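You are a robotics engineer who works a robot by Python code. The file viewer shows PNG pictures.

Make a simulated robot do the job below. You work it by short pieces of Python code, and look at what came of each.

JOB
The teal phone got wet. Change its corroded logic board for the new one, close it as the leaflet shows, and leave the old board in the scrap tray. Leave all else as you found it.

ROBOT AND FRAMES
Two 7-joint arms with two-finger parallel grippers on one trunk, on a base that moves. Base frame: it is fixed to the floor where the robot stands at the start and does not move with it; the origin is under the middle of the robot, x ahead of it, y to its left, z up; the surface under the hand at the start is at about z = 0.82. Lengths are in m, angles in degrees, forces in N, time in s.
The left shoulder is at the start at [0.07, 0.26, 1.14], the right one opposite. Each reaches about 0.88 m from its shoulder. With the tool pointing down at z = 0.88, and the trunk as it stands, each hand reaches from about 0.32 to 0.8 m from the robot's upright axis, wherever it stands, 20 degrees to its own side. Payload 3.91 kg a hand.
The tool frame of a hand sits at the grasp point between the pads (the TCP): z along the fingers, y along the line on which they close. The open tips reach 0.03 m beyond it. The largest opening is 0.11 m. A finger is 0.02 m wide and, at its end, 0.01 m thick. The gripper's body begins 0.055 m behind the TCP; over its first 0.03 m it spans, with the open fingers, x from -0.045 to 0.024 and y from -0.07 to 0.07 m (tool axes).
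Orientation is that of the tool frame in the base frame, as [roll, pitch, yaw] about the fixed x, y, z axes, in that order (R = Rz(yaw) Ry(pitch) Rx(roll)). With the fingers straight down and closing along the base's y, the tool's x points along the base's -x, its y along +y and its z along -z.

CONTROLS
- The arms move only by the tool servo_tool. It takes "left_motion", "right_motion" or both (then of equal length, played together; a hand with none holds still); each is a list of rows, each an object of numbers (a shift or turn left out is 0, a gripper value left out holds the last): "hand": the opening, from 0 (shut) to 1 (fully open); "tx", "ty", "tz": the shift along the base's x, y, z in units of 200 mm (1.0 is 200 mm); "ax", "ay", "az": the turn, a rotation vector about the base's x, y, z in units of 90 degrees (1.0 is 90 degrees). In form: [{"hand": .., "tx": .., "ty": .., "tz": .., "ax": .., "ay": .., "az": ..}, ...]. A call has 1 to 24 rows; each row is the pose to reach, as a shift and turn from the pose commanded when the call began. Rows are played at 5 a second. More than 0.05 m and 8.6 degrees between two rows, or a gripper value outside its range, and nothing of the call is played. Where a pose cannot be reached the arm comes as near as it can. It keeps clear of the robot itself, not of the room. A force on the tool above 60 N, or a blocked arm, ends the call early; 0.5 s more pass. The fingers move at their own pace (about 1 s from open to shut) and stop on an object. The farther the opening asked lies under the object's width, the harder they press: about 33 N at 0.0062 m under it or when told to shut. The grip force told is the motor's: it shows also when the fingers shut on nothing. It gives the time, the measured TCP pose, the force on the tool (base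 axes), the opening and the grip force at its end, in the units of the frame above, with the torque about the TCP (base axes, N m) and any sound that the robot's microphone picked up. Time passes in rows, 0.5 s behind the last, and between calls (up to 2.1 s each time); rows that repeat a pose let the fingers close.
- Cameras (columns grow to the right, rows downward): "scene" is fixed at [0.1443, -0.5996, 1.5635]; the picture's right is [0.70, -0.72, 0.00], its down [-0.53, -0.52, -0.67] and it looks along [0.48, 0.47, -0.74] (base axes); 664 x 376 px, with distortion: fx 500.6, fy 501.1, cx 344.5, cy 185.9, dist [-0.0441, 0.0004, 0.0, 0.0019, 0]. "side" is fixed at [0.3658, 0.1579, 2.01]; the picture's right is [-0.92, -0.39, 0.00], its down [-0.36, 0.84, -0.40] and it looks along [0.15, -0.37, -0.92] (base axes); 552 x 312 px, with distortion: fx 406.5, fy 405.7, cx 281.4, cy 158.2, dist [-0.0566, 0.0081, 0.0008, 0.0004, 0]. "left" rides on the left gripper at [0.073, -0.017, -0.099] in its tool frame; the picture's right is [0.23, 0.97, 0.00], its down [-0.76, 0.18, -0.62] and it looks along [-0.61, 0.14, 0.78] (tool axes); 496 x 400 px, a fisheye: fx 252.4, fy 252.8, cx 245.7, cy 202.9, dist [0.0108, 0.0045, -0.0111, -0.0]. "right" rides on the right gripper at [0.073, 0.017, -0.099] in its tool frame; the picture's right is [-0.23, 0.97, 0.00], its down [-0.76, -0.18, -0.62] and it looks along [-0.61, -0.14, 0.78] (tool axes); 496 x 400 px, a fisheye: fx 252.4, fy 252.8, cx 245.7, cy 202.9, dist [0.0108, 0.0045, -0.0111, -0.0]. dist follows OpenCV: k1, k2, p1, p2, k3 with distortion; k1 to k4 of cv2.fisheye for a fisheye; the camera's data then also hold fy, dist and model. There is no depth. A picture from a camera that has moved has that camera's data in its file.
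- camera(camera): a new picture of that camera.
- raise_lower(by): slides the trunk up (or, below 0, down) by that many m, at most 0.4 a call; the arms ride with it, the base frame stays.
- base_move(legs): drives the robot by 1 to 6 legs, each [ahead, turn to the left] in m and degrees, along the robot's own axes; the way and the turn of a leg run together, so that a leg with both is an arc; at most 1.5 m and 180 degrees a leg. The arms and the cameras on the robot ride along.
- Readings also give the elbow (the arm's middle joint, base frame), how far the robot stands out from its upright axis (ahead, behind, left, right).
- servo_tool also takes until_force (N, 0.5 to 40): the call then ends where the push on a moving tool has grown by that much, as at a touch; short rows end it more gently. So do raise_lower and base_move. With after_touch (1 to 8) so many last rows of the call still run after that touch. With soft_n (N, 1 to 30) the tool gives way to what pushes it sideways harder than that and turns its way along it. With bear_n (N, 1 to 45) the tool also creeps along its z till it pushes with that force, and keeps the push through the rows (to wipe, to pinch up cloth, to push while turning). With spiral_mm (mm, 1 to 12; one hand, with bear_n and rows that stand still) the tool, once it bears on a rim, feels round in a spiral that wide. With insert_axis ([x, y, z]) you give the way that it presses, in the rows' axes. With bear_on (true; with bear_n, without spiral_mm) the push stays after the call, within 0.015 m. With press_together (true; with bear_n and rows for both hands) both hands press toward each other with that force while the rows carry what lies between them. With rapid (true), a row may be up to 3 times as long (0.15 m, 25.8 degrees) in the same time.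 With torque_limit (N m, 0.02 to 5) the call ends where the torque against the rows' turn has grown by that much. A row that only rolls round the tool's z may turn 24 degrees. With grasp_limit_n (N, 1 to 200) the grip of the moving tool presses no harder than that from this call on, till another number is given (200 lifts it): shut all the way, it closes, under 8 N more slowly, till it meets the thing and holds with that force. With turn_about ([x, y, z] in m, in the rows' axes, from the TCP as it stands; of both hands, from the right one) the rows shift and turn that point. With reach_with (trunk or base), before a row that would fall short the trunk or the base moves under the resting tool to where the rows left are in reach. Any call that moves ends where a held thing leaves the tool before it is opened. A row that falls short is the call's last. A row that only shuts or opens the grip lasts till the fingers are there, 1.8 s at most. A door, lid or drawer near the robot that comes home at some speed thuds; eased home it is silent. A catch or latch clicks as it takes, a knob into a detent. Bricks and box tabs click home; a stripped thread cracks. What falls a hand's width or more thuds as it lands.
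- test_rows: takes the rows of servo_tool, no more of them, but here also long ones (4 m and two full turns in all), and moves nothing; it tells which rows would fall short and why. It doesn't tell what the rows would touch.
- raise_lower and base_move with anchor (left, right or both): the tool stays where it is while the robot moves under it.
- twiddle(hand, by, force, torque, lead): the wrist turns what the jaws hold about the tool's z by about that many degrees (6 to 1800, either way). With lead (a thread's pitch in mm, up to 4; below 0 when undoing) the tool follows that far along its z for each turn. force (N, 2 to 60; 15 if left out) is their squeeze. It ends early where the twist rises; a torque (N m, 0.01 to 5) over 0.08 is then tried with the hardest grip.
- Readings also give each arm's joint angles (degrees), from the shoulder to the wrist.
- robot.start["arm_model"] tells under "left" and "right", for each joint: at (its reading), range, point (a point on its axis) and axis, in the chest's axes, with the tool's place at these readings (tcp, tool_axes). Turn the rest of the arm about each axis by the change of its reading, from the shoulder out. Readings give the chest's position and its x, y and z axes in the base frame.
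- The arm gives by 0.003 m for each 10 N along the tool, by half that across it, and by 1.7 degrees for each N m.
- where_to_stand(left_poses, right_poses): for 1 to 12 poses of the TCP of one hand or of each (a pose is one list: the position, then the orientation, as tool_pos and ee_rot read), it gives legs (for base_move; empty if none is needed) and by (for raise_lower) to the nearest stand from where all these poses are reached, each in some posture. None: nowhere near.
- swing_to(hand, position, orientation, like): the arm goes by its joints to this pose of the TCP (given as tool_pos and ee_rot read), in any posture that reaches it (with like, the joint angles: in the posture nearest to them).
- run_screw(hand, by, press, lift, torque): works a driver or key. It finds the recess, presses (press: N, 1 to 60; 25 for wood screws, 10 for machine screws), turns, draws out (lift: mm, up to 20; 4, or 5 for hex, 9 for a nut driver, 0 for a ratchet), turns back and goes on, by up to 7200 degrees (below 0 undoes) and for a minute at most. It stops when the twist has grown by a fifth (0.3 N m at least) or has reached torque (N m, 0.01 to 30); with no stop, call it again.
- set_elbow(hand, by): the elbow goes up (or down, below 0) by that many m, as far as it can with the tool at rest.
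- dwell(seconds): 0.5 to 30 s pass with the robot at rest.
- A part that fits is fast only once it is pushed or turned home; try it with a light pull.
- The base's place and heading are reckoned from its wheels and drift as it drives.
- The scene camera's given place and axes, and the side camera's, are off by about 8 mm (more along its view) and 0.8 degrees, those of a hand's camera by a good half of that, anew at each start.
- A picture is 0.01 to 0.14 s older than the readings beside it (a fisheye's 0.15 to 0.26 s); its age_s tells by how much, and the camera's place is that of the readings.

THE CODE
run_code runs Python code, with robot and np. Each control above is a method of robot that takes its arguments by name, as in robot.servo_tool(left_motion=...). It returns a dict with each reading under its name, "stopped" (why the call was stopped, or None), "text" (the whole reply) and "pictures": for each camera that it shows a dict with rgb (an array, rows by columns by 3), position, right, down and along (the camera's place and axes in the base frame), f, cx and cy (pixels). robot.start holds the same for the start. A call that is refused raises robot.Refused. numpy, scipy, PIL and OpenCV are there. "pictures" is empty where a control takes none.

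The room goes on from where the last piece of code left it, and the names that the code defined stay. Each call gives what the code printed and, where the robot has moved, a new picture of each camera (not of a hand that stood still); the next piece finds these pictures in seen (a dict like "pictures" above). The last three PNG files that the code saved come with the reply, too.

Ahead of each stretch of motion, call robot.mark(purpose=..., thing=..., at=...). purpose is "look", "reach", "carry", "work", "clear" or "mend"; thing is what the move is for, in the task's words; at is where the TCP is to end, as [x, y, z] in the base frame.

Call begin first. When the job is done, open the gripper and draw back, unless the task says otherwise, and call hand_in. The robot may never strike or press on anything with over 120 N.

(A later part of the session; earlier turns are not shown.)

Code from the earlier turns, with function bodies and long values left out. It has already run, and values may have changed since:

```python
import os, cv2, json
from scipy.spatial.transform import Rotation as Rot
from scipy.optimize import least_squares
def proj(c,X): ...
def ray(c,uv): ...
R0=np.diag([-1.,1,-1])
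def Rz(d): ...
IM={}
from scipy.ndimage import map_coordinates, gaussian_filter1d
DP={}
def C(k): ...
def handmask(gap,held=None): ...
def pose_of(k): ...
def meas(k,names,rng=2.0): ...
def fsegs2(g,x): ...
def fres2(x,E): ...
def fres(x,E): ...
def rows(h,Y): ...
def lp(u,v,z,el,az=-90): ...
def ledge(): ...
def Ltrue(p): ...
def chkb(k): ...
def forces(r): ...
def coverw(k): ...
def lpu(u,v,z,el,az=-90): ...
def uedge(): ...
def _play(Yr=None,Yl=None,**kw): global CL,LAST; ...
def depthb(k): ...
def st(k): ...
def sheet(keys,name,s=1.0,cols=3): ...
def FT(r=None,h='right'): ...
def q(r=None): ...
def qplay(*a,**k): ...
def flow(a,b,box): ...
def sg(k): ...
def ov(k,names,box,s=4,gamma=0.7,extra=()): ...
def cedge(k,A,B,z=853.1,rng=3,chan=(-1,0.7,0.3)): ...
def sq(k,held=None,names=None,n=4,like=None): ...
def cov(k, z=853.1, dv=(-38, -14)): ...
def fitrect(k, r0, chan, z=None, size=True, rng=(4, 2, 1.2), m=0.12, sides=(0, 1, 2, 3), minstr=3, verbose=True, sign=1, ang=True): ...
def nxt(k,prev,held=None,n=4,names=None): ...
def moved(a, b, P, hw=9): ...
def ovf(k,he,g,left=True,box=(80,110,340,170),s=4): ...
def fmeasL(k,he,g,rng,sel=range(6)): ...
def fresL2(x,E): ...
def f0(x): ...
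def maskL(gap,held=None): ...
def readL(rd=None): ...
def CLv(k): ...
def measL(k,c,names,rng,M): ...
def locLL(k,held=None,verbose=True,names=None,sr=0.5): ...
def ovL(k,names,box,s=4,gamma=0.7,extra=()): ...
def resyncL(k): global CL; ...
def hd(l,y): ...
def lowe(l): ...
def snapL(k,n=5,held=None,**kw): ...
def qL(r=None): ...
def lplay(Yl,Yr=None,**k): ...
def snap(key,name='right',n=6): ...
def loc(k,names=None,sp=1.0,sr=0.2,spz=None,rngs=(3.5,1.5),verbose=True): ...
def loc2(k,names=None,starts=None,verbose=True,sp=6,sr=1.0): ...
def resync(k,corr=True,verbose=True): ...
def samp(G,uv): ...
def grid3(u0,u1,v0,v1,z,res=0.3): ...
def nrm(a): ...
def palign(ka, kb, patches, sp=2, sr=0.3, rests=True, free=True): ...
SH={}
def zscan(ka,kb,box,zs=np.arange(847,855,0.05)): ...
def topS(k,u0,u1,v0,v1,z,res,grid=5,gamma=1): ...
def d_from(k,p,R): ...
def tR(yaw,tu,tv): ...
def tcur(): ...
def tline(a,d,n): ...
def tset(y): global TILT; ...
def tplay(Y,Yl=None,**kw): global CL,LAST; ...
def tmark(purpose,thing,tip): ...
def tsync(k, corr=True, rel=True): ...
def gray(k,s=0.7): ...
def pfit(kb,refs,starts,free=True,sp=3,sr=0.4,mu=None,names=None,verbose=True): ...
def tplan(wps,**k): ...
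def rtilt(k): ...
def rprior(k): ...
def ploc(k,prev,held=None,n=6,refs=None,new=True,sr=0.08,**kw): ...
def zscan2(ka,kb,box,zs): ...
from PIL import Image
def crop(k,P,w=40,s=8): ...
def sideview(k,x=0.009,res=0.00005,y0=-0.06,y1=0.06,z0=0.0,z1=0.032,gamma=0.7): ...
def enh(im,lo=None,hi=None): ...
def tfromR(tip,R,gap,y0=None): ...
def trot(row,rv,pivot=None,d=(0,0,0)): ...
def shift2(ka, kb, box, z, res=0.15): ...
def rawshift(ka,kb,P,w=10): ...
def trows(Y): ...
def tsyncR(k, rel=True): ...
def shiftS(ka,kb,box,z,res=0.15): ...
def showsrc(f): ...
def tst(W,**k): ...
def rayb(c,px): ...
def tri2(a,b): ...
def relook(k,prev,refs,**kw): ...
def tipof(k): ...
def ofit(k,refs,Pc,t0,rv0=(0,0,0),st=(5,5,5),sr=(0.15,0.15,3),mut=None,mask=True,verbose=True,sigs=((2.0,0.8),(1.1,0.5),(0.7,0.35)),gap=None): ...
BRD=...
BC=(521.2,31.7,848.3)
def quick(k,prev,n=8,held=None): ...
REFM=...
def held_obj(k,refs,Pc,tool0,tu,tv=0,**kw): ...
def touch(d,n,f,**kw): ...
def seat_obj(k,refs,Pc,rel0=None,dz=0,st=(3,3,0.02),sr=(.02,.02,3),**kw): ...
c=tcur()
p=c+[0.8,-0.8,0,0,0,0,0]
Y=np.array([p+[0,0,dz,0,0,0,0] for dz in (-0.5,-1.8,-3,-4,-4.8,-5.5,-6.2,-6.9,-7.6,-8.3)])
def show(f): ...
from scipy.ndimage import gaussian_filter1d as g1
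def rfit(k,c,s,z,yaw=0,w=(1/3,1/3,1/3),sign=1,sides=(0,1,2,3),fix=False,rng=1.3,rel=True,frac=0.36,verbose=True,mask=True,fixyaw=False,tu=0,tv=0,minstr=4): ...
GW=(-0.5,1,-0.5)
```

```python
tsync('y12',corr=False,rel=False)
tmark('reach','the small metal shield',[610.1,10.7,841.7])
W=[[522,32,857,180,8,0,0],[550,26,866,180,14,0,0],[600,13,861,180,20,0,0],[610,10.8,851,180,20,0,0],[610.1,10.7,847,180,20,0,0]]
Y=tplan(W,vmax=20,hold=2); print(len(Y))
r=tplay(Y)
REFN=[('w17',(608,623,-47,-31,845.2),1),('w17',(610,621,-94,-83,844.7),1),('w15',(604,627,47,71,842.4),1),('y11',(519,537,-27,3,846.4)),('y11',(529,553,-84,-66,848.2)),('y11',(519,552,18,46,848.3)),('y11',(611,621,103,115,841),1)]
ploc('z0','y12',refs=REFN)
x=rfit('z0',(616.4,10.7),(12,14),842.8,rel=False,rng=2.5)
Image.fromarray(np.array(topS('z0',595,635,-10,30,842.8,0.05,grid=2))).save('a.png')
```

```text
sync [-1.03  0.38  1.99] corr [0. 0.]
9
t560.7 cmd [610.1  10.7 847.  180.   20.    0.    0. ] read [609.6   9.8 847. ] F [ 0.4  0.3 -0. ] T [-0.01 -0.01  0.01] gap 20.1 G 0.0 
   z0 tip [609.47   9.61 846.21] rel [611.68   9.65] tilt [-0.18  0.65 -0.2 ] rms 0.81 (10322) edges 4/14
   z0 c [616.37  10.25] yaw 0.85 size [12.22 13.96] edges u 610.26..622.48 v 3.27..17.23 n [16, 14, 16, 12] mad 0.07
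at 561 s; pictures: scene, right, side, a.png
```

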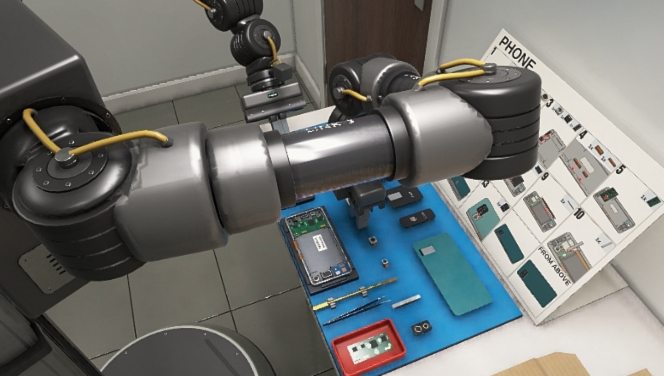

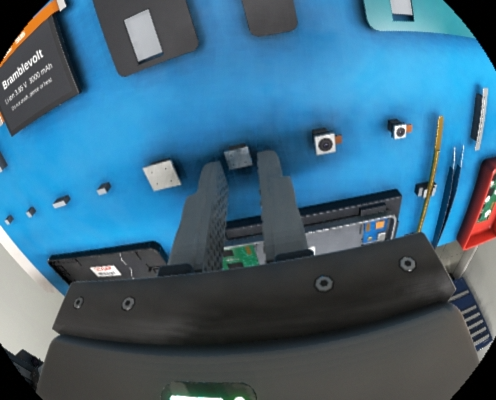

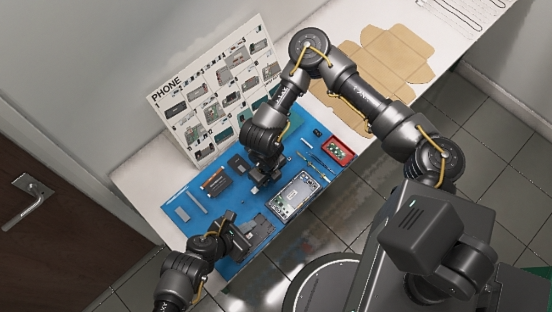

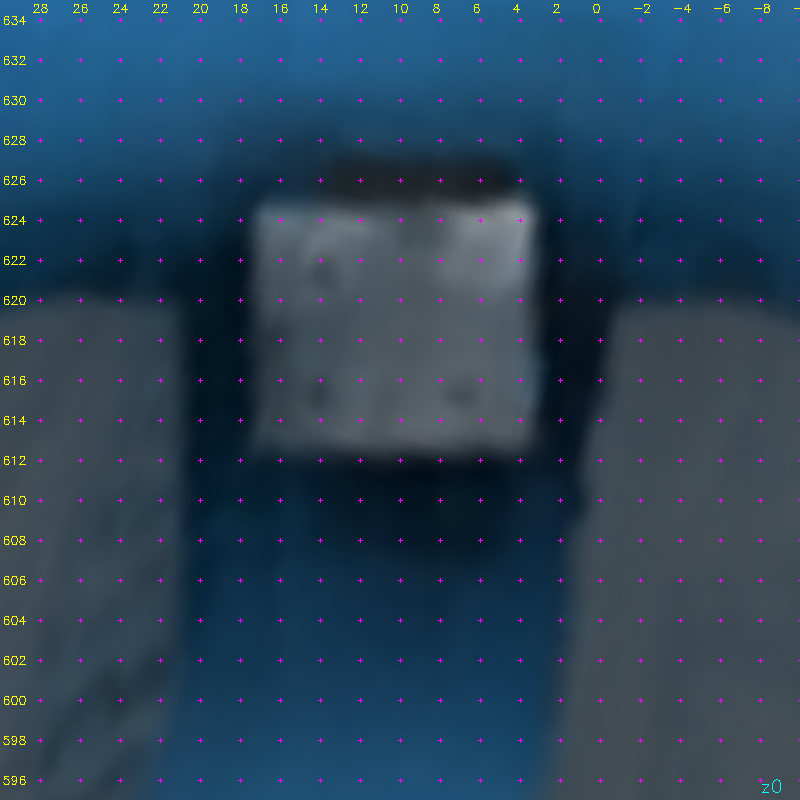

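```python
for k in ['t13','t14','t15','t22','t23','t24','w11','w12','w15','w17','w20','w21']:
    if k in DP: print(k,tipof(k)[0].round(1),DP[k][3:].round(2),np.round(Rot.from_matrix(IM[k]['Rb']@(Rz(180)@R0).T).as_rotvec(degrees=True),1) if 'Rb' in IM[k] else '')
SRa=[('t23',(696,712,-33,-17,842.1),1),('t23',(722,732,18,36,842.1),1),('t24',(610,621,-94,-83,844.7),1),('w17',(608,623,-47,-31,845.2),1),('w15',(604,627,47,71,842.4),1),('w11',(611,621,103,115,841),1)]
mu=np.r_[0,0,0,rprior('z0')]; print(mu)
pfit('z0',SRa,[mu,mu+[0,-1,1,0,0,0]],sr=0.08,mu=mu)
pfit('z0',SRa,[mu,mu+[0,-1,1,0,0,0]],sr=0.3,mu=mu)
SRb=[('w21',(608,623,-47,-31,845.2),1),('w21',(610,621,-94,-83,844.7),1),('w21',(604,627,47,71,842.4),1),('w21',(611,621,103,115,841),1),('w21',(682,712,95,160,845.5),1),('w21',(690,715,20,52,842.1),1)]
pfit('z0',SRb,[mu,mu+[0,-1,1,0,0,0]],sr=0.08,mu=mu)
x=rfit('z0',(616.4,10.7),(12,14),842.8,rel=False,rng=2.5)
x=rfit('z0',(615.65,59),(18,20),842.8,rel=False,rng=2.5)
```

```text
t13 [617.1 -89.5 849.3] [ 0.22 -0.39  0.46] [0. 0. 0.]
t14 [618.8 -88.2 843.4] [ 0.18 -0.39  0.52] [0. 0. 0.]
t22 [615.9 -37.1 848.4] [ 0.15 -0.14  0.33] [0. 0. 0.]
t23 [619.1 -38.5 844.1] [ 0.16 -0.09  0.3 ] [0. 0. 0.]
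t24 [617.2 -39.9 851.3] [ 0.14 -0.12  0.27] [0. 0. 0.]
w11 [610.6  59.6 844.1] [ 0.07 -1.    0.08] [ 0.  17.2  0. ]
w12 [610.6  59.6 843.7] [ 0.07 -1.    0.08] [ 0.  17.2  0. ]
w15 [529.5  32.9 848.4] [-0.48  0.28  0.17] [  0.   0. -10.]
w17 [537.6  35.8 853.7] [-0.01 -0.6   0.16] [ 0.  13.2  0. ]
w20 [608.1  10.9 843.6] [ 0.04 -1.28  0.13] [ 0.  13.8  0. ]
w21 [608.1  10.9 843.1] [ 0.04 -1.28  0.13] [ 0.  13.8  0. ]
[ 0.          0.          0.         -0.25121769 -0.3694741   0.11817035]
   z0 tip [609.51   9.55 846.49] rel [609.51   9.55] tilt [-0.21 -0.35 -0.1 ] rms 0.48 (6339) edges 13/14
   z0 tip [609.52   9.52 846.51] rel [609.52   9.52] tilt [-0.16 -0.15 -0.13] rms 0.48 (6340) edges 13/14
   z0 tip [609.08  10.06 847.97] rel [609.08  10.06] tilt [ 0.02 -0.53 -0.1 ] rms 0.60 (22467) edges 0/5
   z0 c [615.1   11.01] yaw 1.11 size [12.26 14.2 ] edges u 608.97..621.23 v 3.92..18.11 n [16, 14, 16, 13] mad 0.07
   z0 c [615.29  60.61] yaw 0.38 size [18.11 20.27] edges u 606.24..624.35 v 50.47..70.74 n [24, 21, 23, 21] mad 0.05
at 561 s; pictures: none, as the robot has not moved
```

```python
t=pfit('z0',SRa,[mu],sr=0.08,mu=mu)
x=rfit('z0',(616.4,10.7),(12,14),842.4,rel=False,rng=2.5)
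x2=rfit('z0',(615.65,59),(18,20),842.4,rel=False,rng=2.5)
def step(d,prof=((0.7,0.35),(1,0.65),(1,0.88),(1,1),(1,1),(1,1)),**kw):
    c=tcur(); d=np.r_[d,np.zeros(7-len(d))]
    return tplay(np.array([c+d*np.array([a,a,b,a,1,a,a]) for a,b in prof]),**kw)
d=np.array([x[0]-6.3-t[0],x[1]-t[1],841.4-t[2]]); print(d)
r=step(np.r_[d,0.8])
ploc('z1','z0',refs=[('z0',(608,623,-47,-31,845.2),1),('z0',(610,621,-94,-83,844.7),1),('z0',(604,627,47,71,842.4),1),('z0',(611,621,103,115,841),1),('z0',(696,712,-33,-17,842.1),1),('z0',(690,715,20,52,842.1),1),('z0',(682,712,95,160,845.5),1)])
x=rfit('z1',x[:2],(12,14),842.4,rel=False)
```

```text
z0 tip [609.51   9.55 846.49] rel [609.51   9.55] tilt [-0.21 -0.35 -0.1 ] rms 0.48 (6339) edges 13/14
   z0 c [616.06  10.32] yaw 1.03 size [12.18 14.05] edges u 609.97..622.15 v 3.30..17.34 n [16, 14, 16, 12] mad 0.08
   z0 c [616.36  59.38] yaw 0.28 size [17.96 20.02] edges u 607.38..625.34 v 49.37..69.39 n [24, 21, 23, 21] mad 0.05
[ 0.25045208  0.77383162 -5.09361747]
t562.0 cmd [610.4  11.5 841.9 180.8  20.    0.    0. ] read [610.6  11.6 842.4] F [0.5 0.2 0.3] T [ 0.01  0.03 -0.02] gap 20.1 G 0.1 
   z1 tip [609.67  10.79 842.  ] rel [609.67  10.79] tilt [-0.16 -0.36 -0.13] rms 0.11 (21207) edges 13/14
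   z1 c [616.01  10.39] yaw 0.07 size [12.13 13.99] edges u 609.94..622.07 v 3.39..17.39 n [16, 14, 16, 3] mad 0.07
at 562 s; pictures: scene, right, side
```

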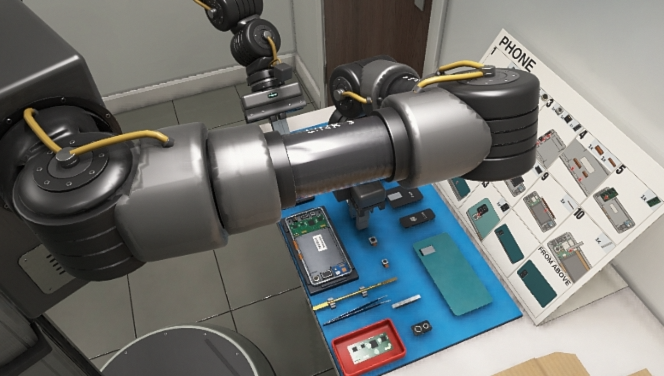

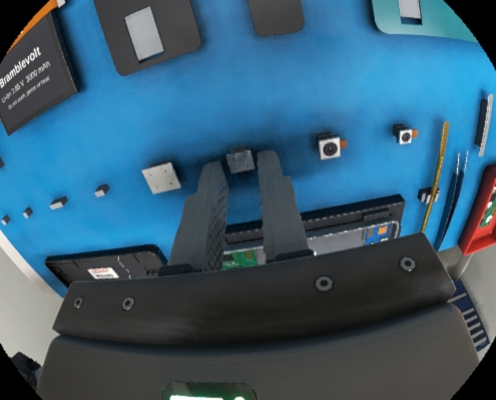

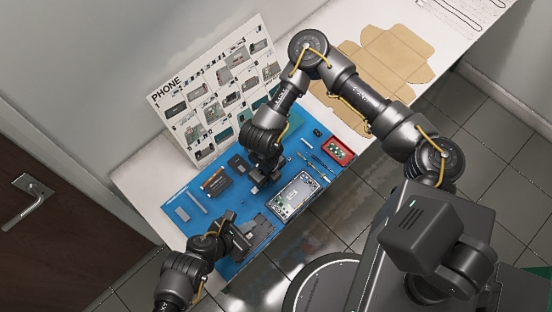

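```python
ZREF=[('z0',(608,623,-47,-31,845.2),1),('z0',(610,621,-94,-83,844.7),1),('z0',(604,627,47,71,842.4),1),('z0',(611,621,103,115,841),1),('z0',(696,712,-33,-17,842.1),1),('z0',(690,715,20,52,842.1),1),('z0',(682,712,95,160,845.5),1)]
def grab(d,gap,lim):
    c=tcur(); tg=c+np.r_[d,np.zeros(7-len(d))]; g=tg.copy(); g[4]=gap
    return tplay(np.array([tg,tg,g]),grasp_limit_n=lim)
r=grab([0,-0.35,-0.7],12.0,8)
ploc('z2','z1',refs=ZREF)
x=rfit('z2',x[:2],(12,14),842.4,rel=False,sides=(0,2))
Image.fromarray(np.array(topS('z2',595,635,-10,30,842.4,0.05,grid=2))).save('a.png')
```

```text
t563.9 cmd [610.4  11.1 841.2 180.8  12.    0.    0. ] read [610.1   9.1 841.9] F [ 0.2 -0.6  1. ] T [-0.06  0.06 -0.01] gap 11.1 G 0.9 
   z2 tip [609.56   9.6  841.2 ] rel [609.56   9.6 ] tilt [-0.35 -0.41 -0.18] rms 0.12 (21068) edges 13/14
   z2 c [614.86   9.81] yaw 27.36 size [11.9 14. ] edges u 608.91..620.81 v 2.81..16.81 n [3, 0, 0, 0] mad 0.15
at 564 s; pictures: scene, right, side, a.png
```

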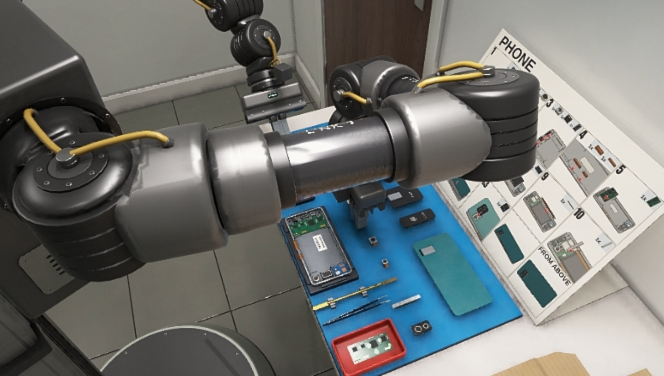

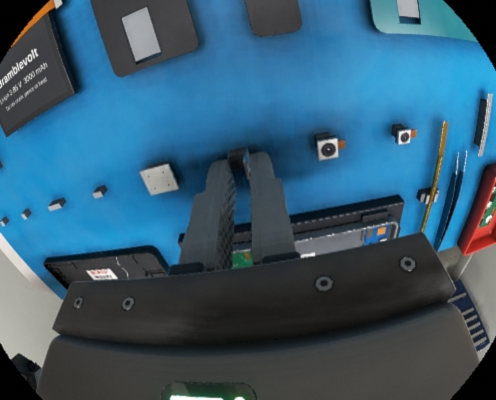

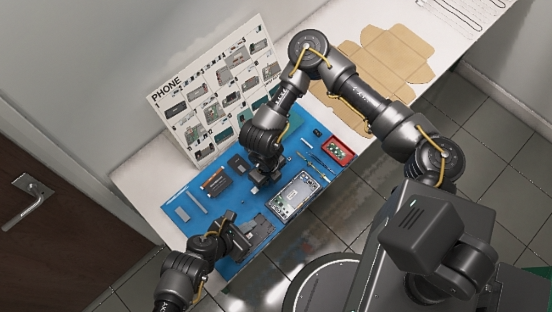

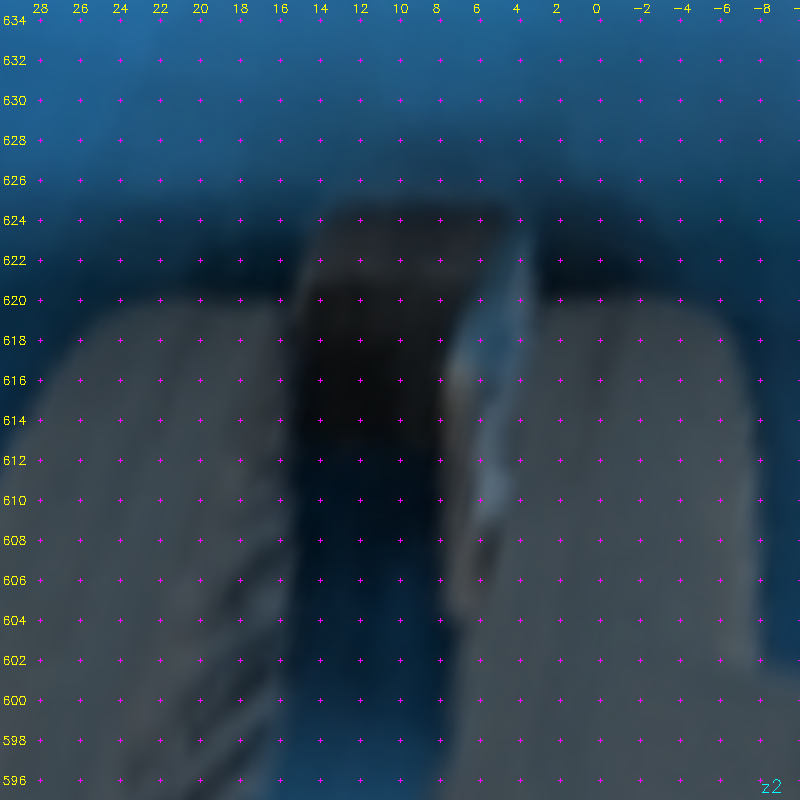

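```python
snap('z2b',n=16); DP['z2b']=DP['z2'].copy()
def cropz(k,x0,y0,x1,y1,s=12,g=0.6):
    a=IM[k]['rgb'][y0:y1,x0:x1].astype(float)/255
    a=(np.clip(a/np.percentile(a,99.5),0,1)**g*255).astype(np.uint8)
    return cv2.resize(a,None,fx=s,fy=s,interpolation=cv2.INTER_CUBIC)
Image.fromarray(np.hstack([cropz('z1',205,135,280,215),cropz('z2b',205,135,280,215)])).save('a.png')
sc=robot.camera(camera='scene')['pictures']['scene']['rgb']; 
Image.fromarray(cv2.resize(sc[190:250,335:395],None,fx=12,fy=12,interpolation=cv2.INTER_CUBIC)).save('b.png')
lf=robot.camera(camera='left')['pictures']['left']['rgb']; Image.fromarray(cv2.resize(lf,None,fx=2.5,fy=2.5,interpolation=cv2.INTER_CUBIC)).save('c.png')
```

```text
at 564 s; pictures: a.png, b.png, c.png
```

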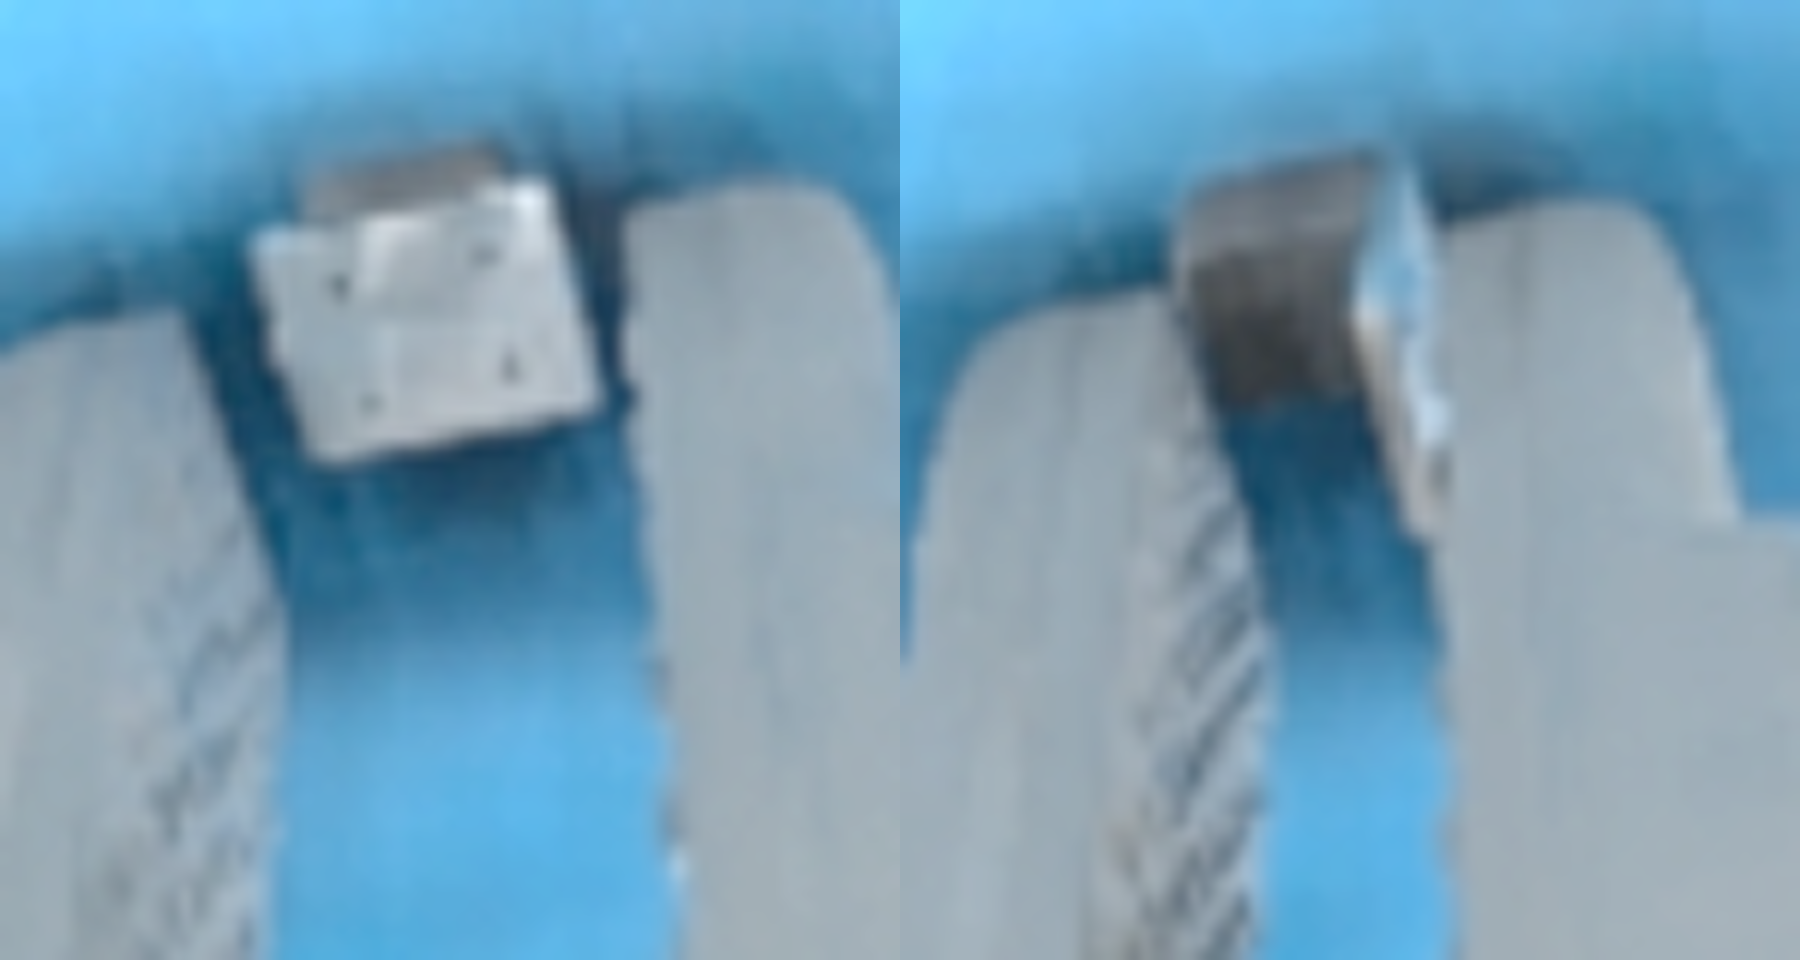

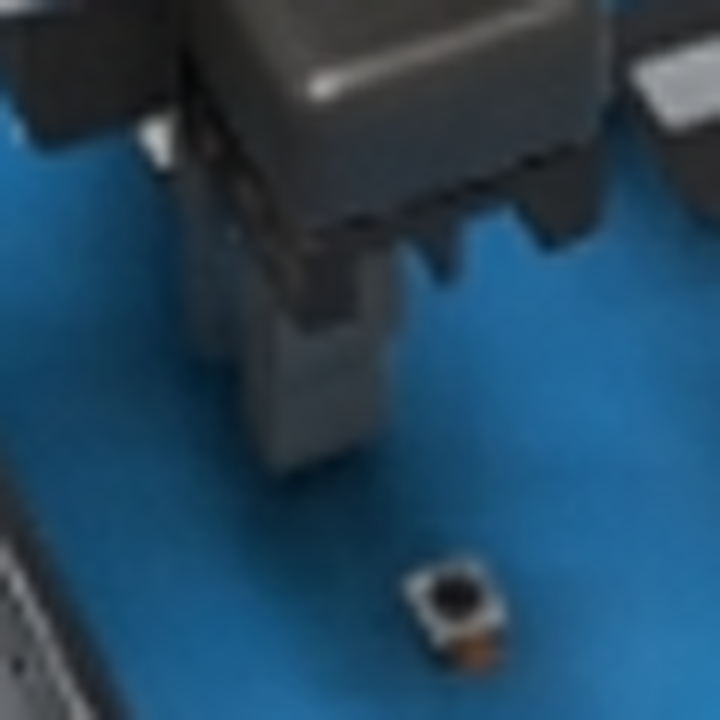

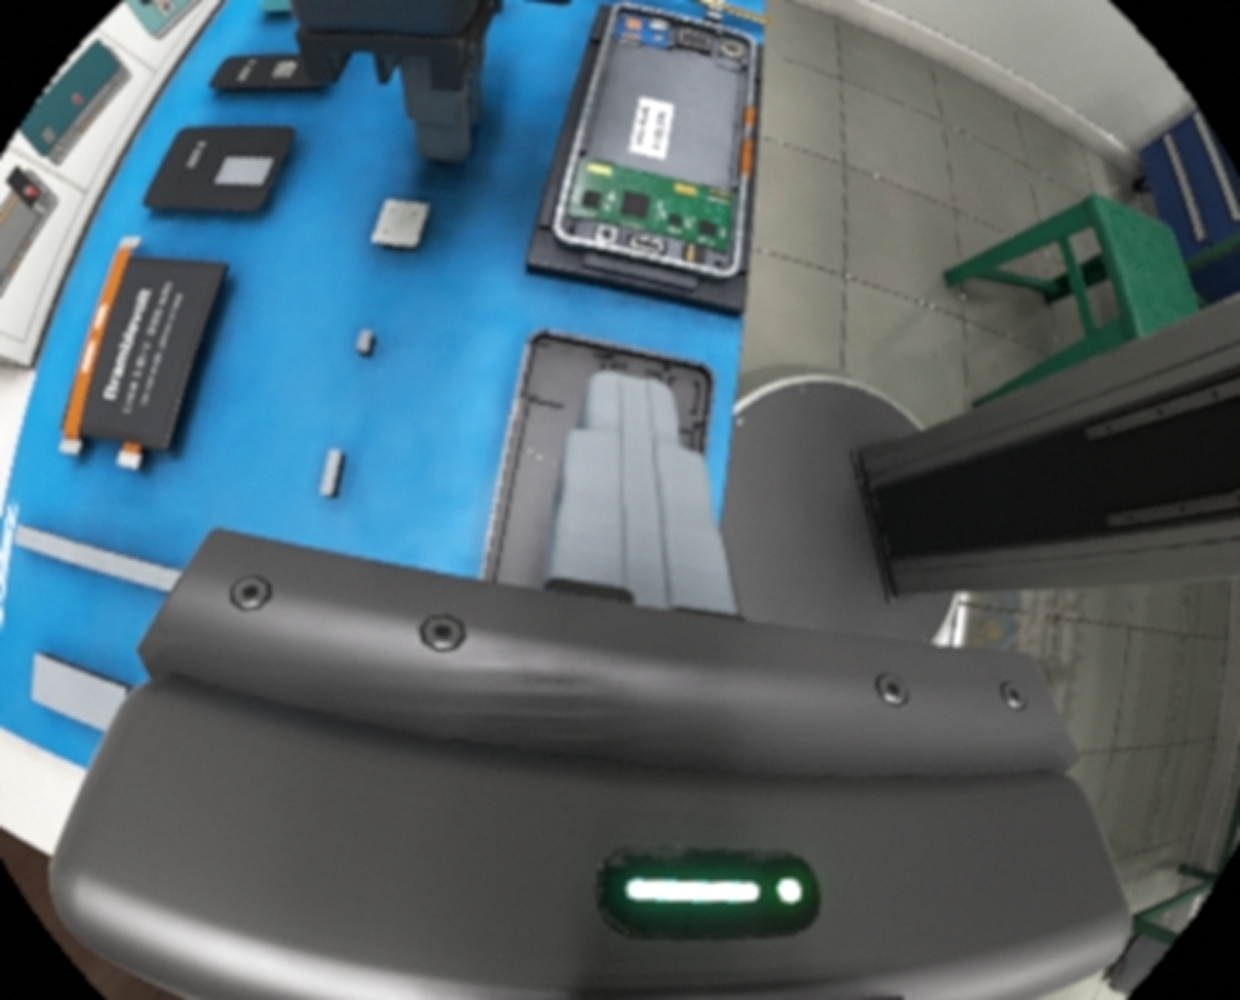

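```python
def pixW(k,px):
    c=C(k); d=ray(c,np.array([px],float)); d=np.array(d).reshape(-1,3)[-1]
    return np.array(c['position'])*1000,d/np.linalg.norm(d)
def onplane(k,px,ax,val):
    p,d=pixW(k,px); return p+d*(val-p[ax])/d[ax]
f=lambda X,Y:((X-900+0.5)/12-0.5+205,(Y+0.5)/12-0.5+135)
for nm_,px,u_ in [('top +u (+v side)',f(1352,312),622.1),('top +u (-v side)',f(1378,305),622.1),('top -u',f(1408,540),610.0),('bottom +u',f(1385,148),622.1),('bottom +u2',f(1410,148),622.1)]:
    print(nm_,np.round(px,1),onplane('z2b',px,0,u_).round(1))
for px in [f(1190,262),f(1222,412),f(1185,195)]: print(onplane('z2b',px,2,841).round(1),onplane('z2b',px,2,834).round(1))
def drawbox(k,boxes,x0,y0,x1,y1,s=12,g=0.6):
    im=cropz(k,x0,y0,x1,y1,s,g).copy(); c=C(k)
    for (P8,col) in boxes:
        uv=(proj(c,np.array(P8)/1000)-[x0,y0]+0.5)*s-0.5
        for i in range(8):
            for j in (1,2,4):
                if i&j==0: cv2.line(im,tuple(uv[i].round().astype(int).tolist()),tuple(uv[i|j].round().astype(int).tolist()),col,1,cv2.LINE_AA)
    return im
def box(u0,u1,v0,v1,z0,z1): return [(u,v,z) for u in (u0,u1) for v in (v0,v1) for z in (z0,z1)]
Image.fromarray(drawbox('z2b',[(box(611.85,620.4,5.75,15.27,834,841),(255,255,0)),(box(610,622.1,4.3,5.7,837,851),(255,0,0))],220,138,265,190,s=20)).save('a.png')
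```

```text
top +u (+v side) [242.2 160.5] [622.1   6.4 852.7]
top +u (-v side) [244.4 160. ] [622.1   5.3 852.6]
top -u [246.9 179.5] [610.    6.7 852. ]
bottom +u [245.  146.9] [622.1   4.9 837.1]
bottom +u2 [247.  146.9] [622.1   3.8 837.6]
[620.3  14.6 841. ] [616.9  15.9 834. ]
[612.2  15.2 841. ] [608.3  16.5 834. ]
[623.7  13.9 841. ] [620.5  15.2 834. ]
at 564 s; pictures: a.png
```

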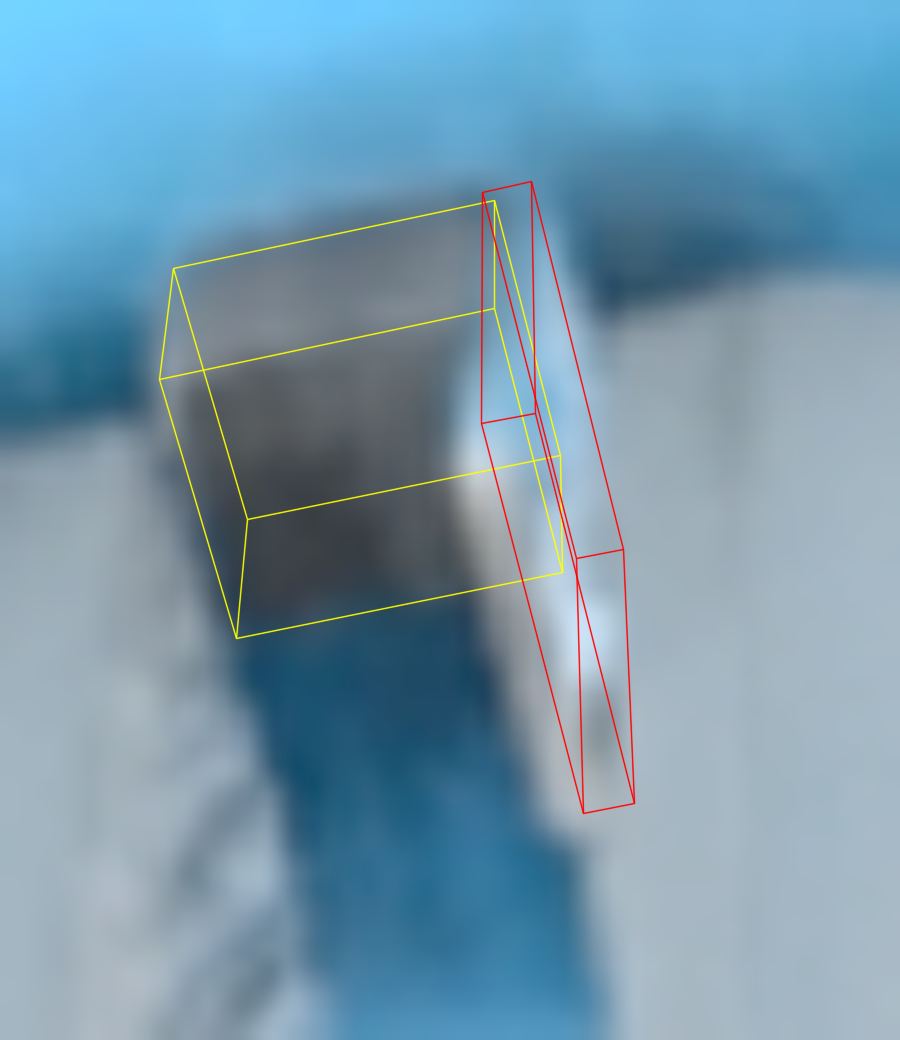

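```python
tmark('mend','lay the small shield flat on its rest again',[609.6,12,842.6])
c=tcur(); NOHAND=True
Y=np.array([c+[0,dv,dz,0,0,0,0] for dv,dz in [(1.0,0),(1.7,0.15),(2.2,0.45),(2.5,0.8),(2.7,1.1),(2.8,1.3),(2.8,1.3),(2.8,1.3)]])
r=tplay(Y); NOHAND=False
ploc('z3','z2',refs=ZREF)
Image.fromarray(np.hstack([cropz('z2b',205,135,280,215),cropz('z3',205,135,280,215)])).save('a.png')
```

```text
t565.6 cmd [610.4  13.9 842.5 180.8  12.    0.    0. ] read [609.6  14.8 844.1] F [-0.1  0.1  1. ] T [-0.02  0.    0.01] gap 12.6 G 0.3 
   z3 tip [609.87  13.57 842.84] rel [609.87  13.57] tilt [ 0.11 -0.44 -0.16] rms 0.12 (21852) edges 12/14
at 566 s; pictures: scene, right, side, a.png
```

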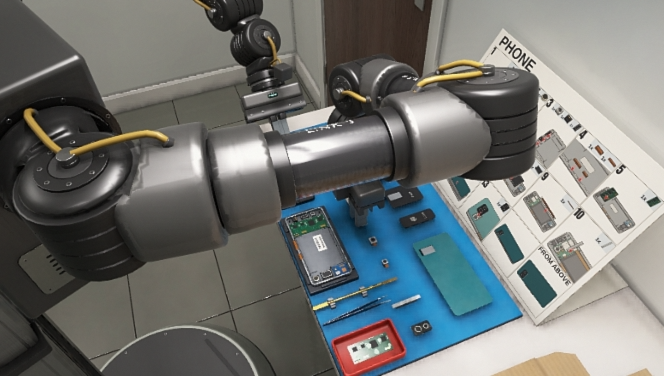

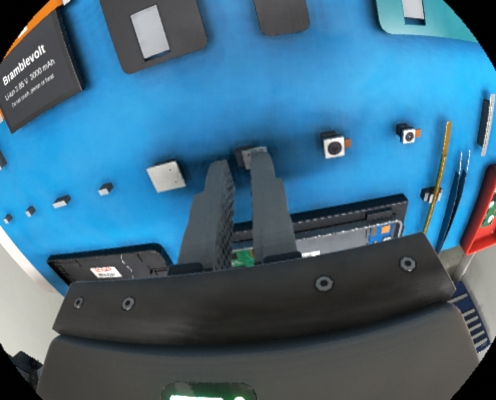

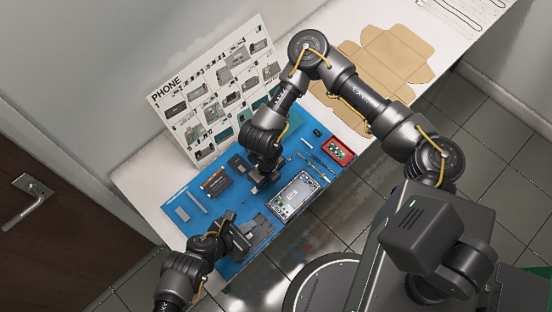

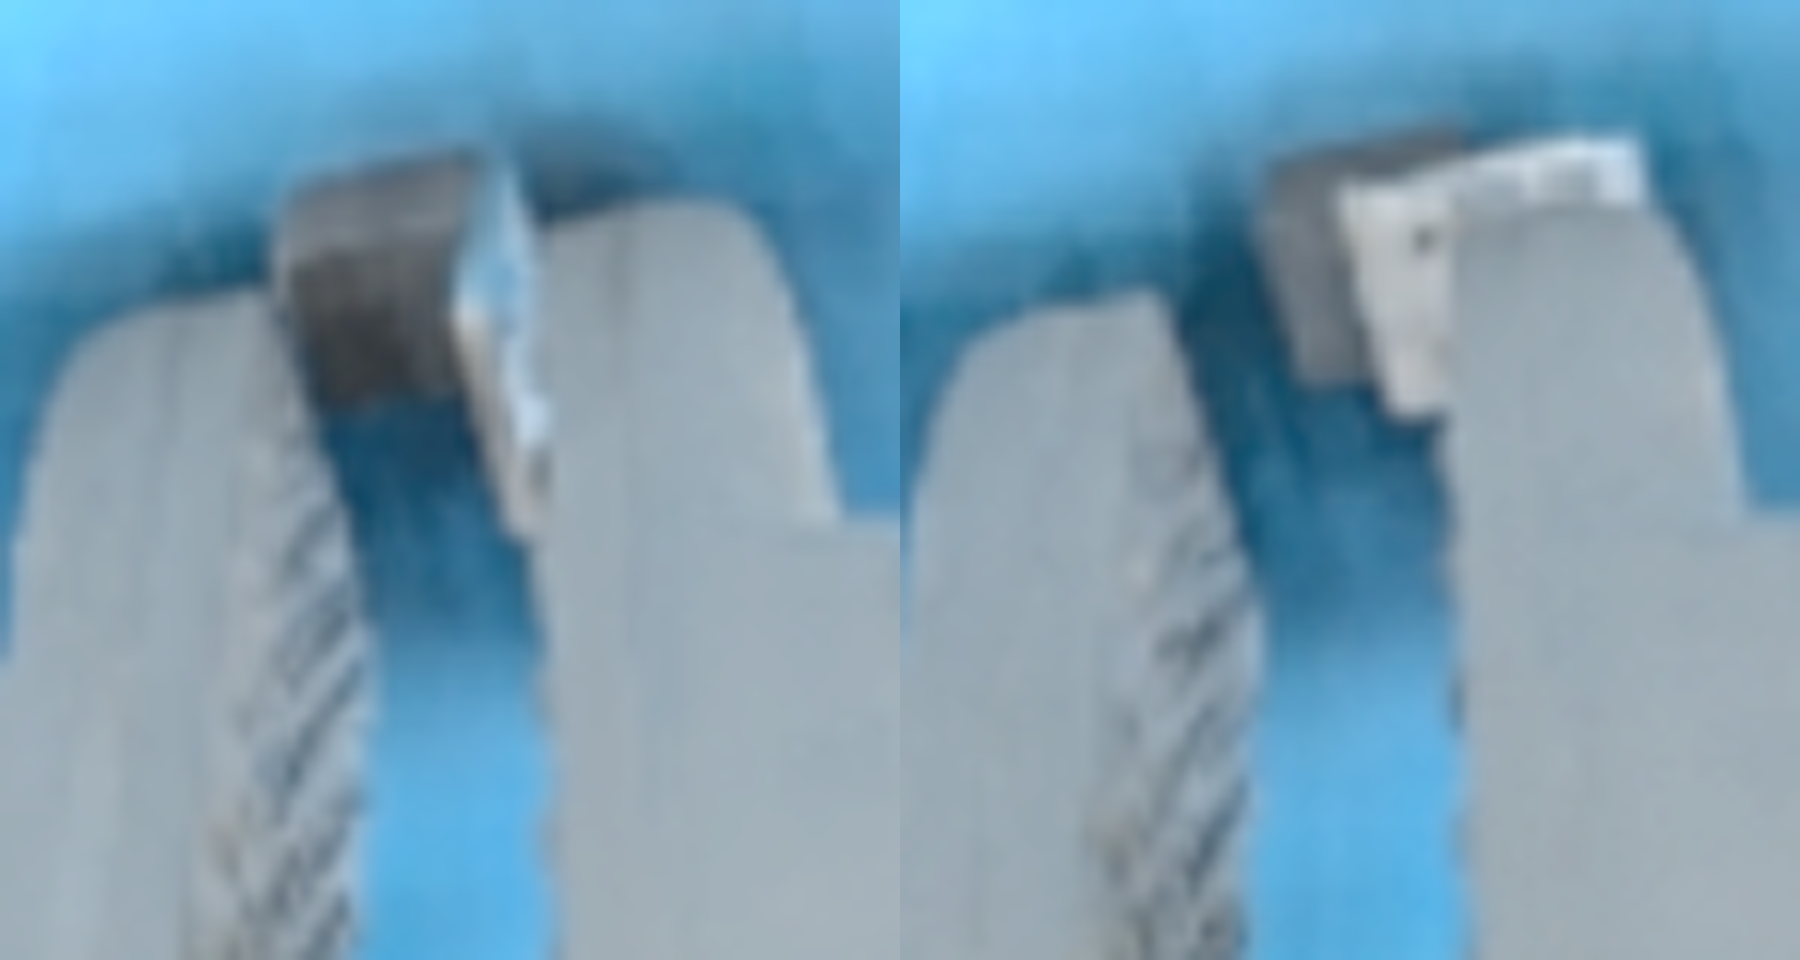

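```python
Image.fromarray(np.hstack([np.array(topS('z3',600,630,-8,22,z,0.035,grid=2,gamma=0.7)) for z in (842.4,841)])).save('a.png')
x=rfit('z3',(616.4,5),(12,14),842.4,rel=False,rng=2.5,mask=False,frac=0.42,sides=(0,1))
```

```text
z3 c [616.63   4.31] yaw 0.38 size [12.02 13.94] edges u 610.62..622.64 v -2.67..11.28 n [16, 14, 0, 0] mad 0.12
at 566 s; pictures: a.png
```

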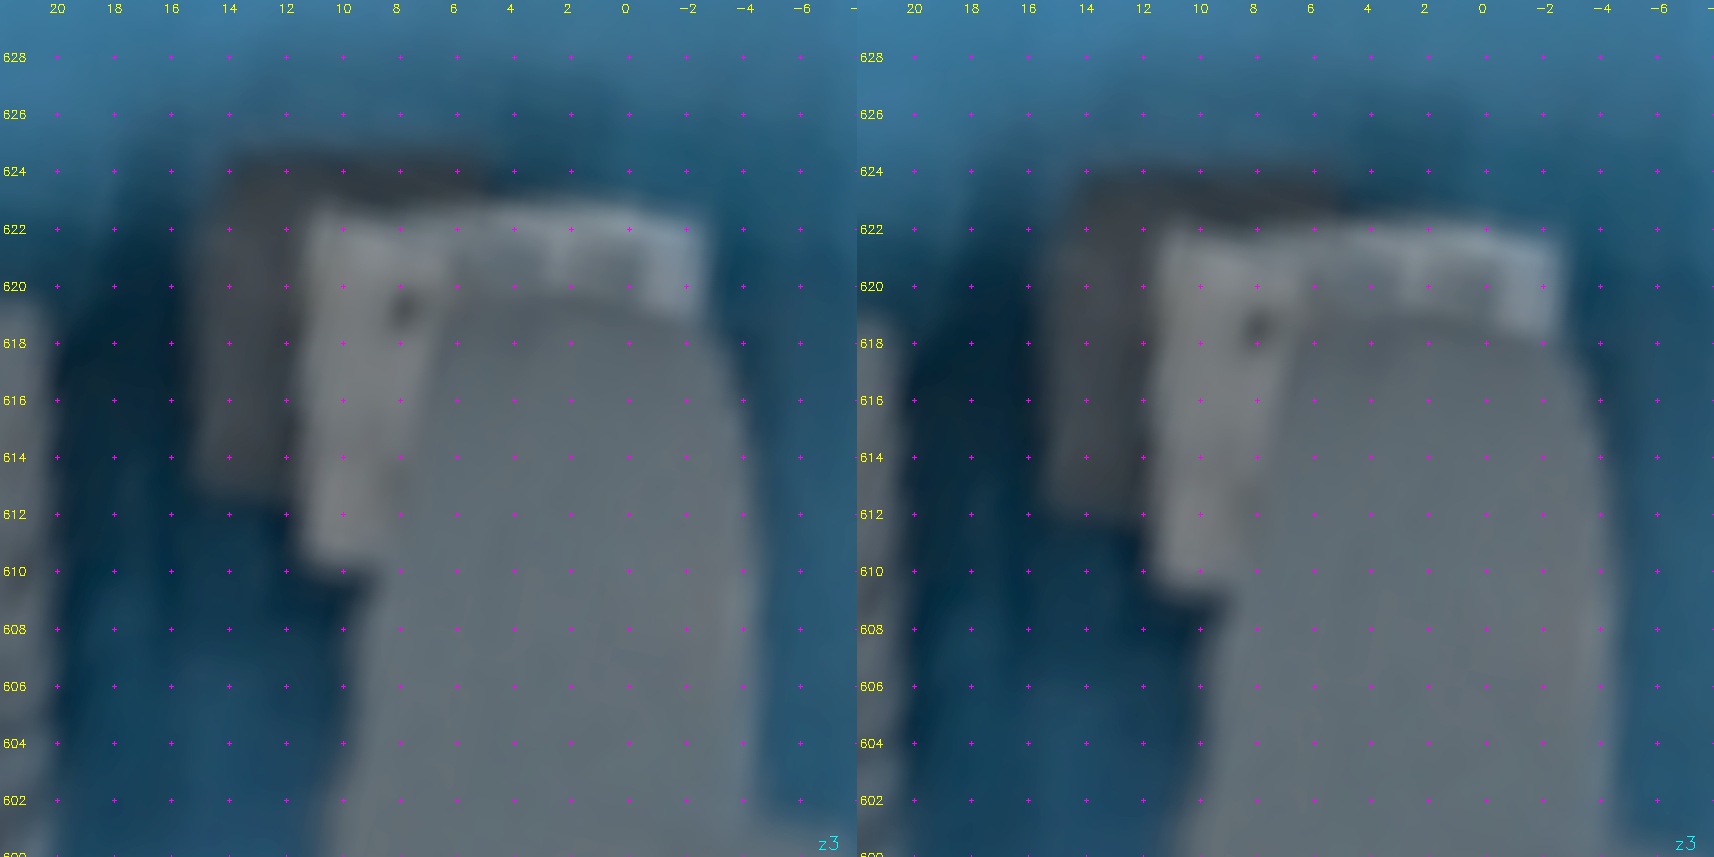

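```python
c=tcur(); NOHAND=True
Y=np.array([c+[0,dv,dz,0,0,0,0] for dv,dz in [(0.4,-0.4),(1.3,-0.5),(2.2,-0.5),(3.1,-0.5),(4,-0.5),(4,-0.5),(4,-0.5)]])
r=tplay(Y); NOHAND=False
ploc('z4','z3',refs=ZREF)
Image.fromarray(np.hstack([np.array(topS(k,600,630,-8,22,842.6,0.035,grid=2,gamma=0.7)) for k in ('z3','z4')])).save('a.png')
```

```text
t567.1 cmd [610.4  17.9 842.  180.8  12.    0.    0. ] read [611.1  17.5 843.4] F [-0.4 -0.1  0.7] T [-0.02 -0.01 -0.03] gap 12.6 G 0.1 
   z4 tip [610.07  16.84 842.85] rel [610.07  16.84] tilt [ 0.1  -0.39 -0.18] rms 0.12 (21802) edges 13/14
at 567 s; pictures: scene, side, a.png
```

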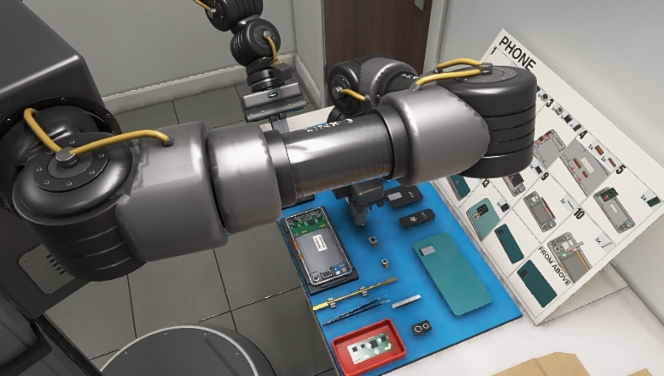

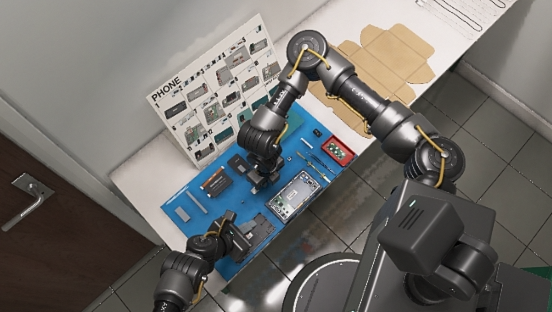

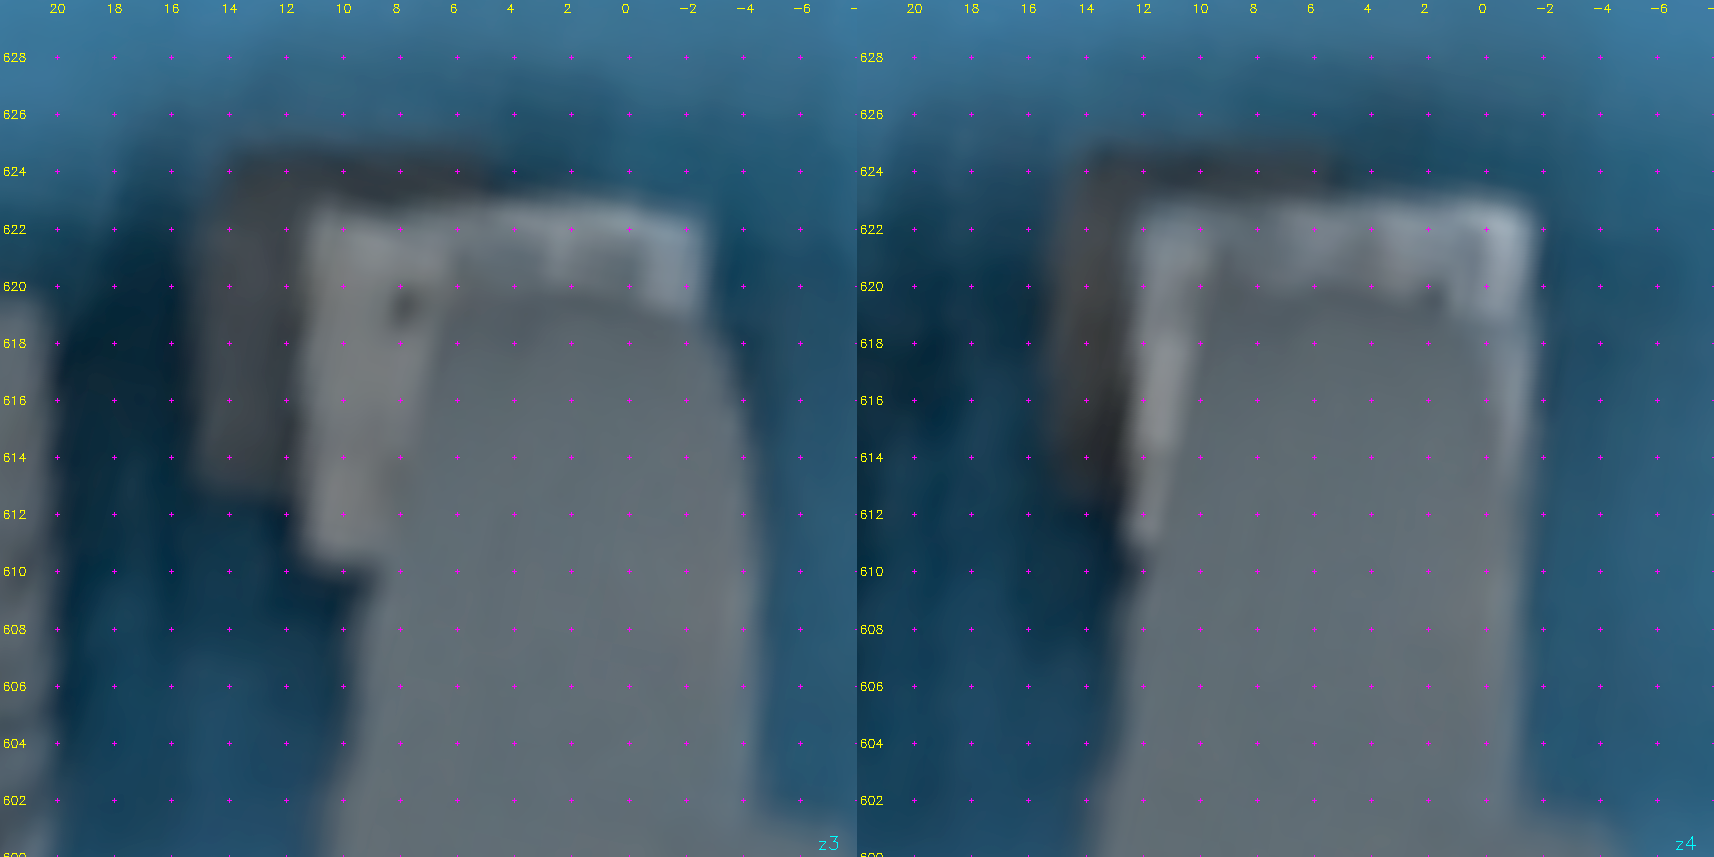

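```python
c=tcur(); NOHAND=True
Y=np.array([c+[0,dv,dz,0,0,0,0] for dv,dz in [(0.5,-0.5),(1.6,-0.7),(2.7,-0.7),(3.8,-0.7),(4.9,-0.7),(6,-0.7),(7,-0.7),(7,-0.7),(7,-0.7)]])
r=tplay(Y); NOHAND=False
ploc('z5','z4',refs=ZREF)
Image.fromarray(np.hstack([np.array(topS(k,600,630,-6,24,842.6,0.035,grid=2,gamma=0.7)) for k in ('z4','z5')])).save('a.png')
```

```text
t569.0 cmd [610.4  24.9 841.3 180.8  12.    0.    0. ] read [610.4  23.6 842.8] F [-1.2 -2.4  5.4] T [-0.17  0.01 -0.03] gap 12.8 G 1.5 
   z5 tip [609.55  23.16 842.65] rel [609.55  23.16] tilt [-0.07 -0.45 -0.24] rms 0.14 (21240) edges 14/16
at 569 s; pictures: scene, right, side, a.png
```

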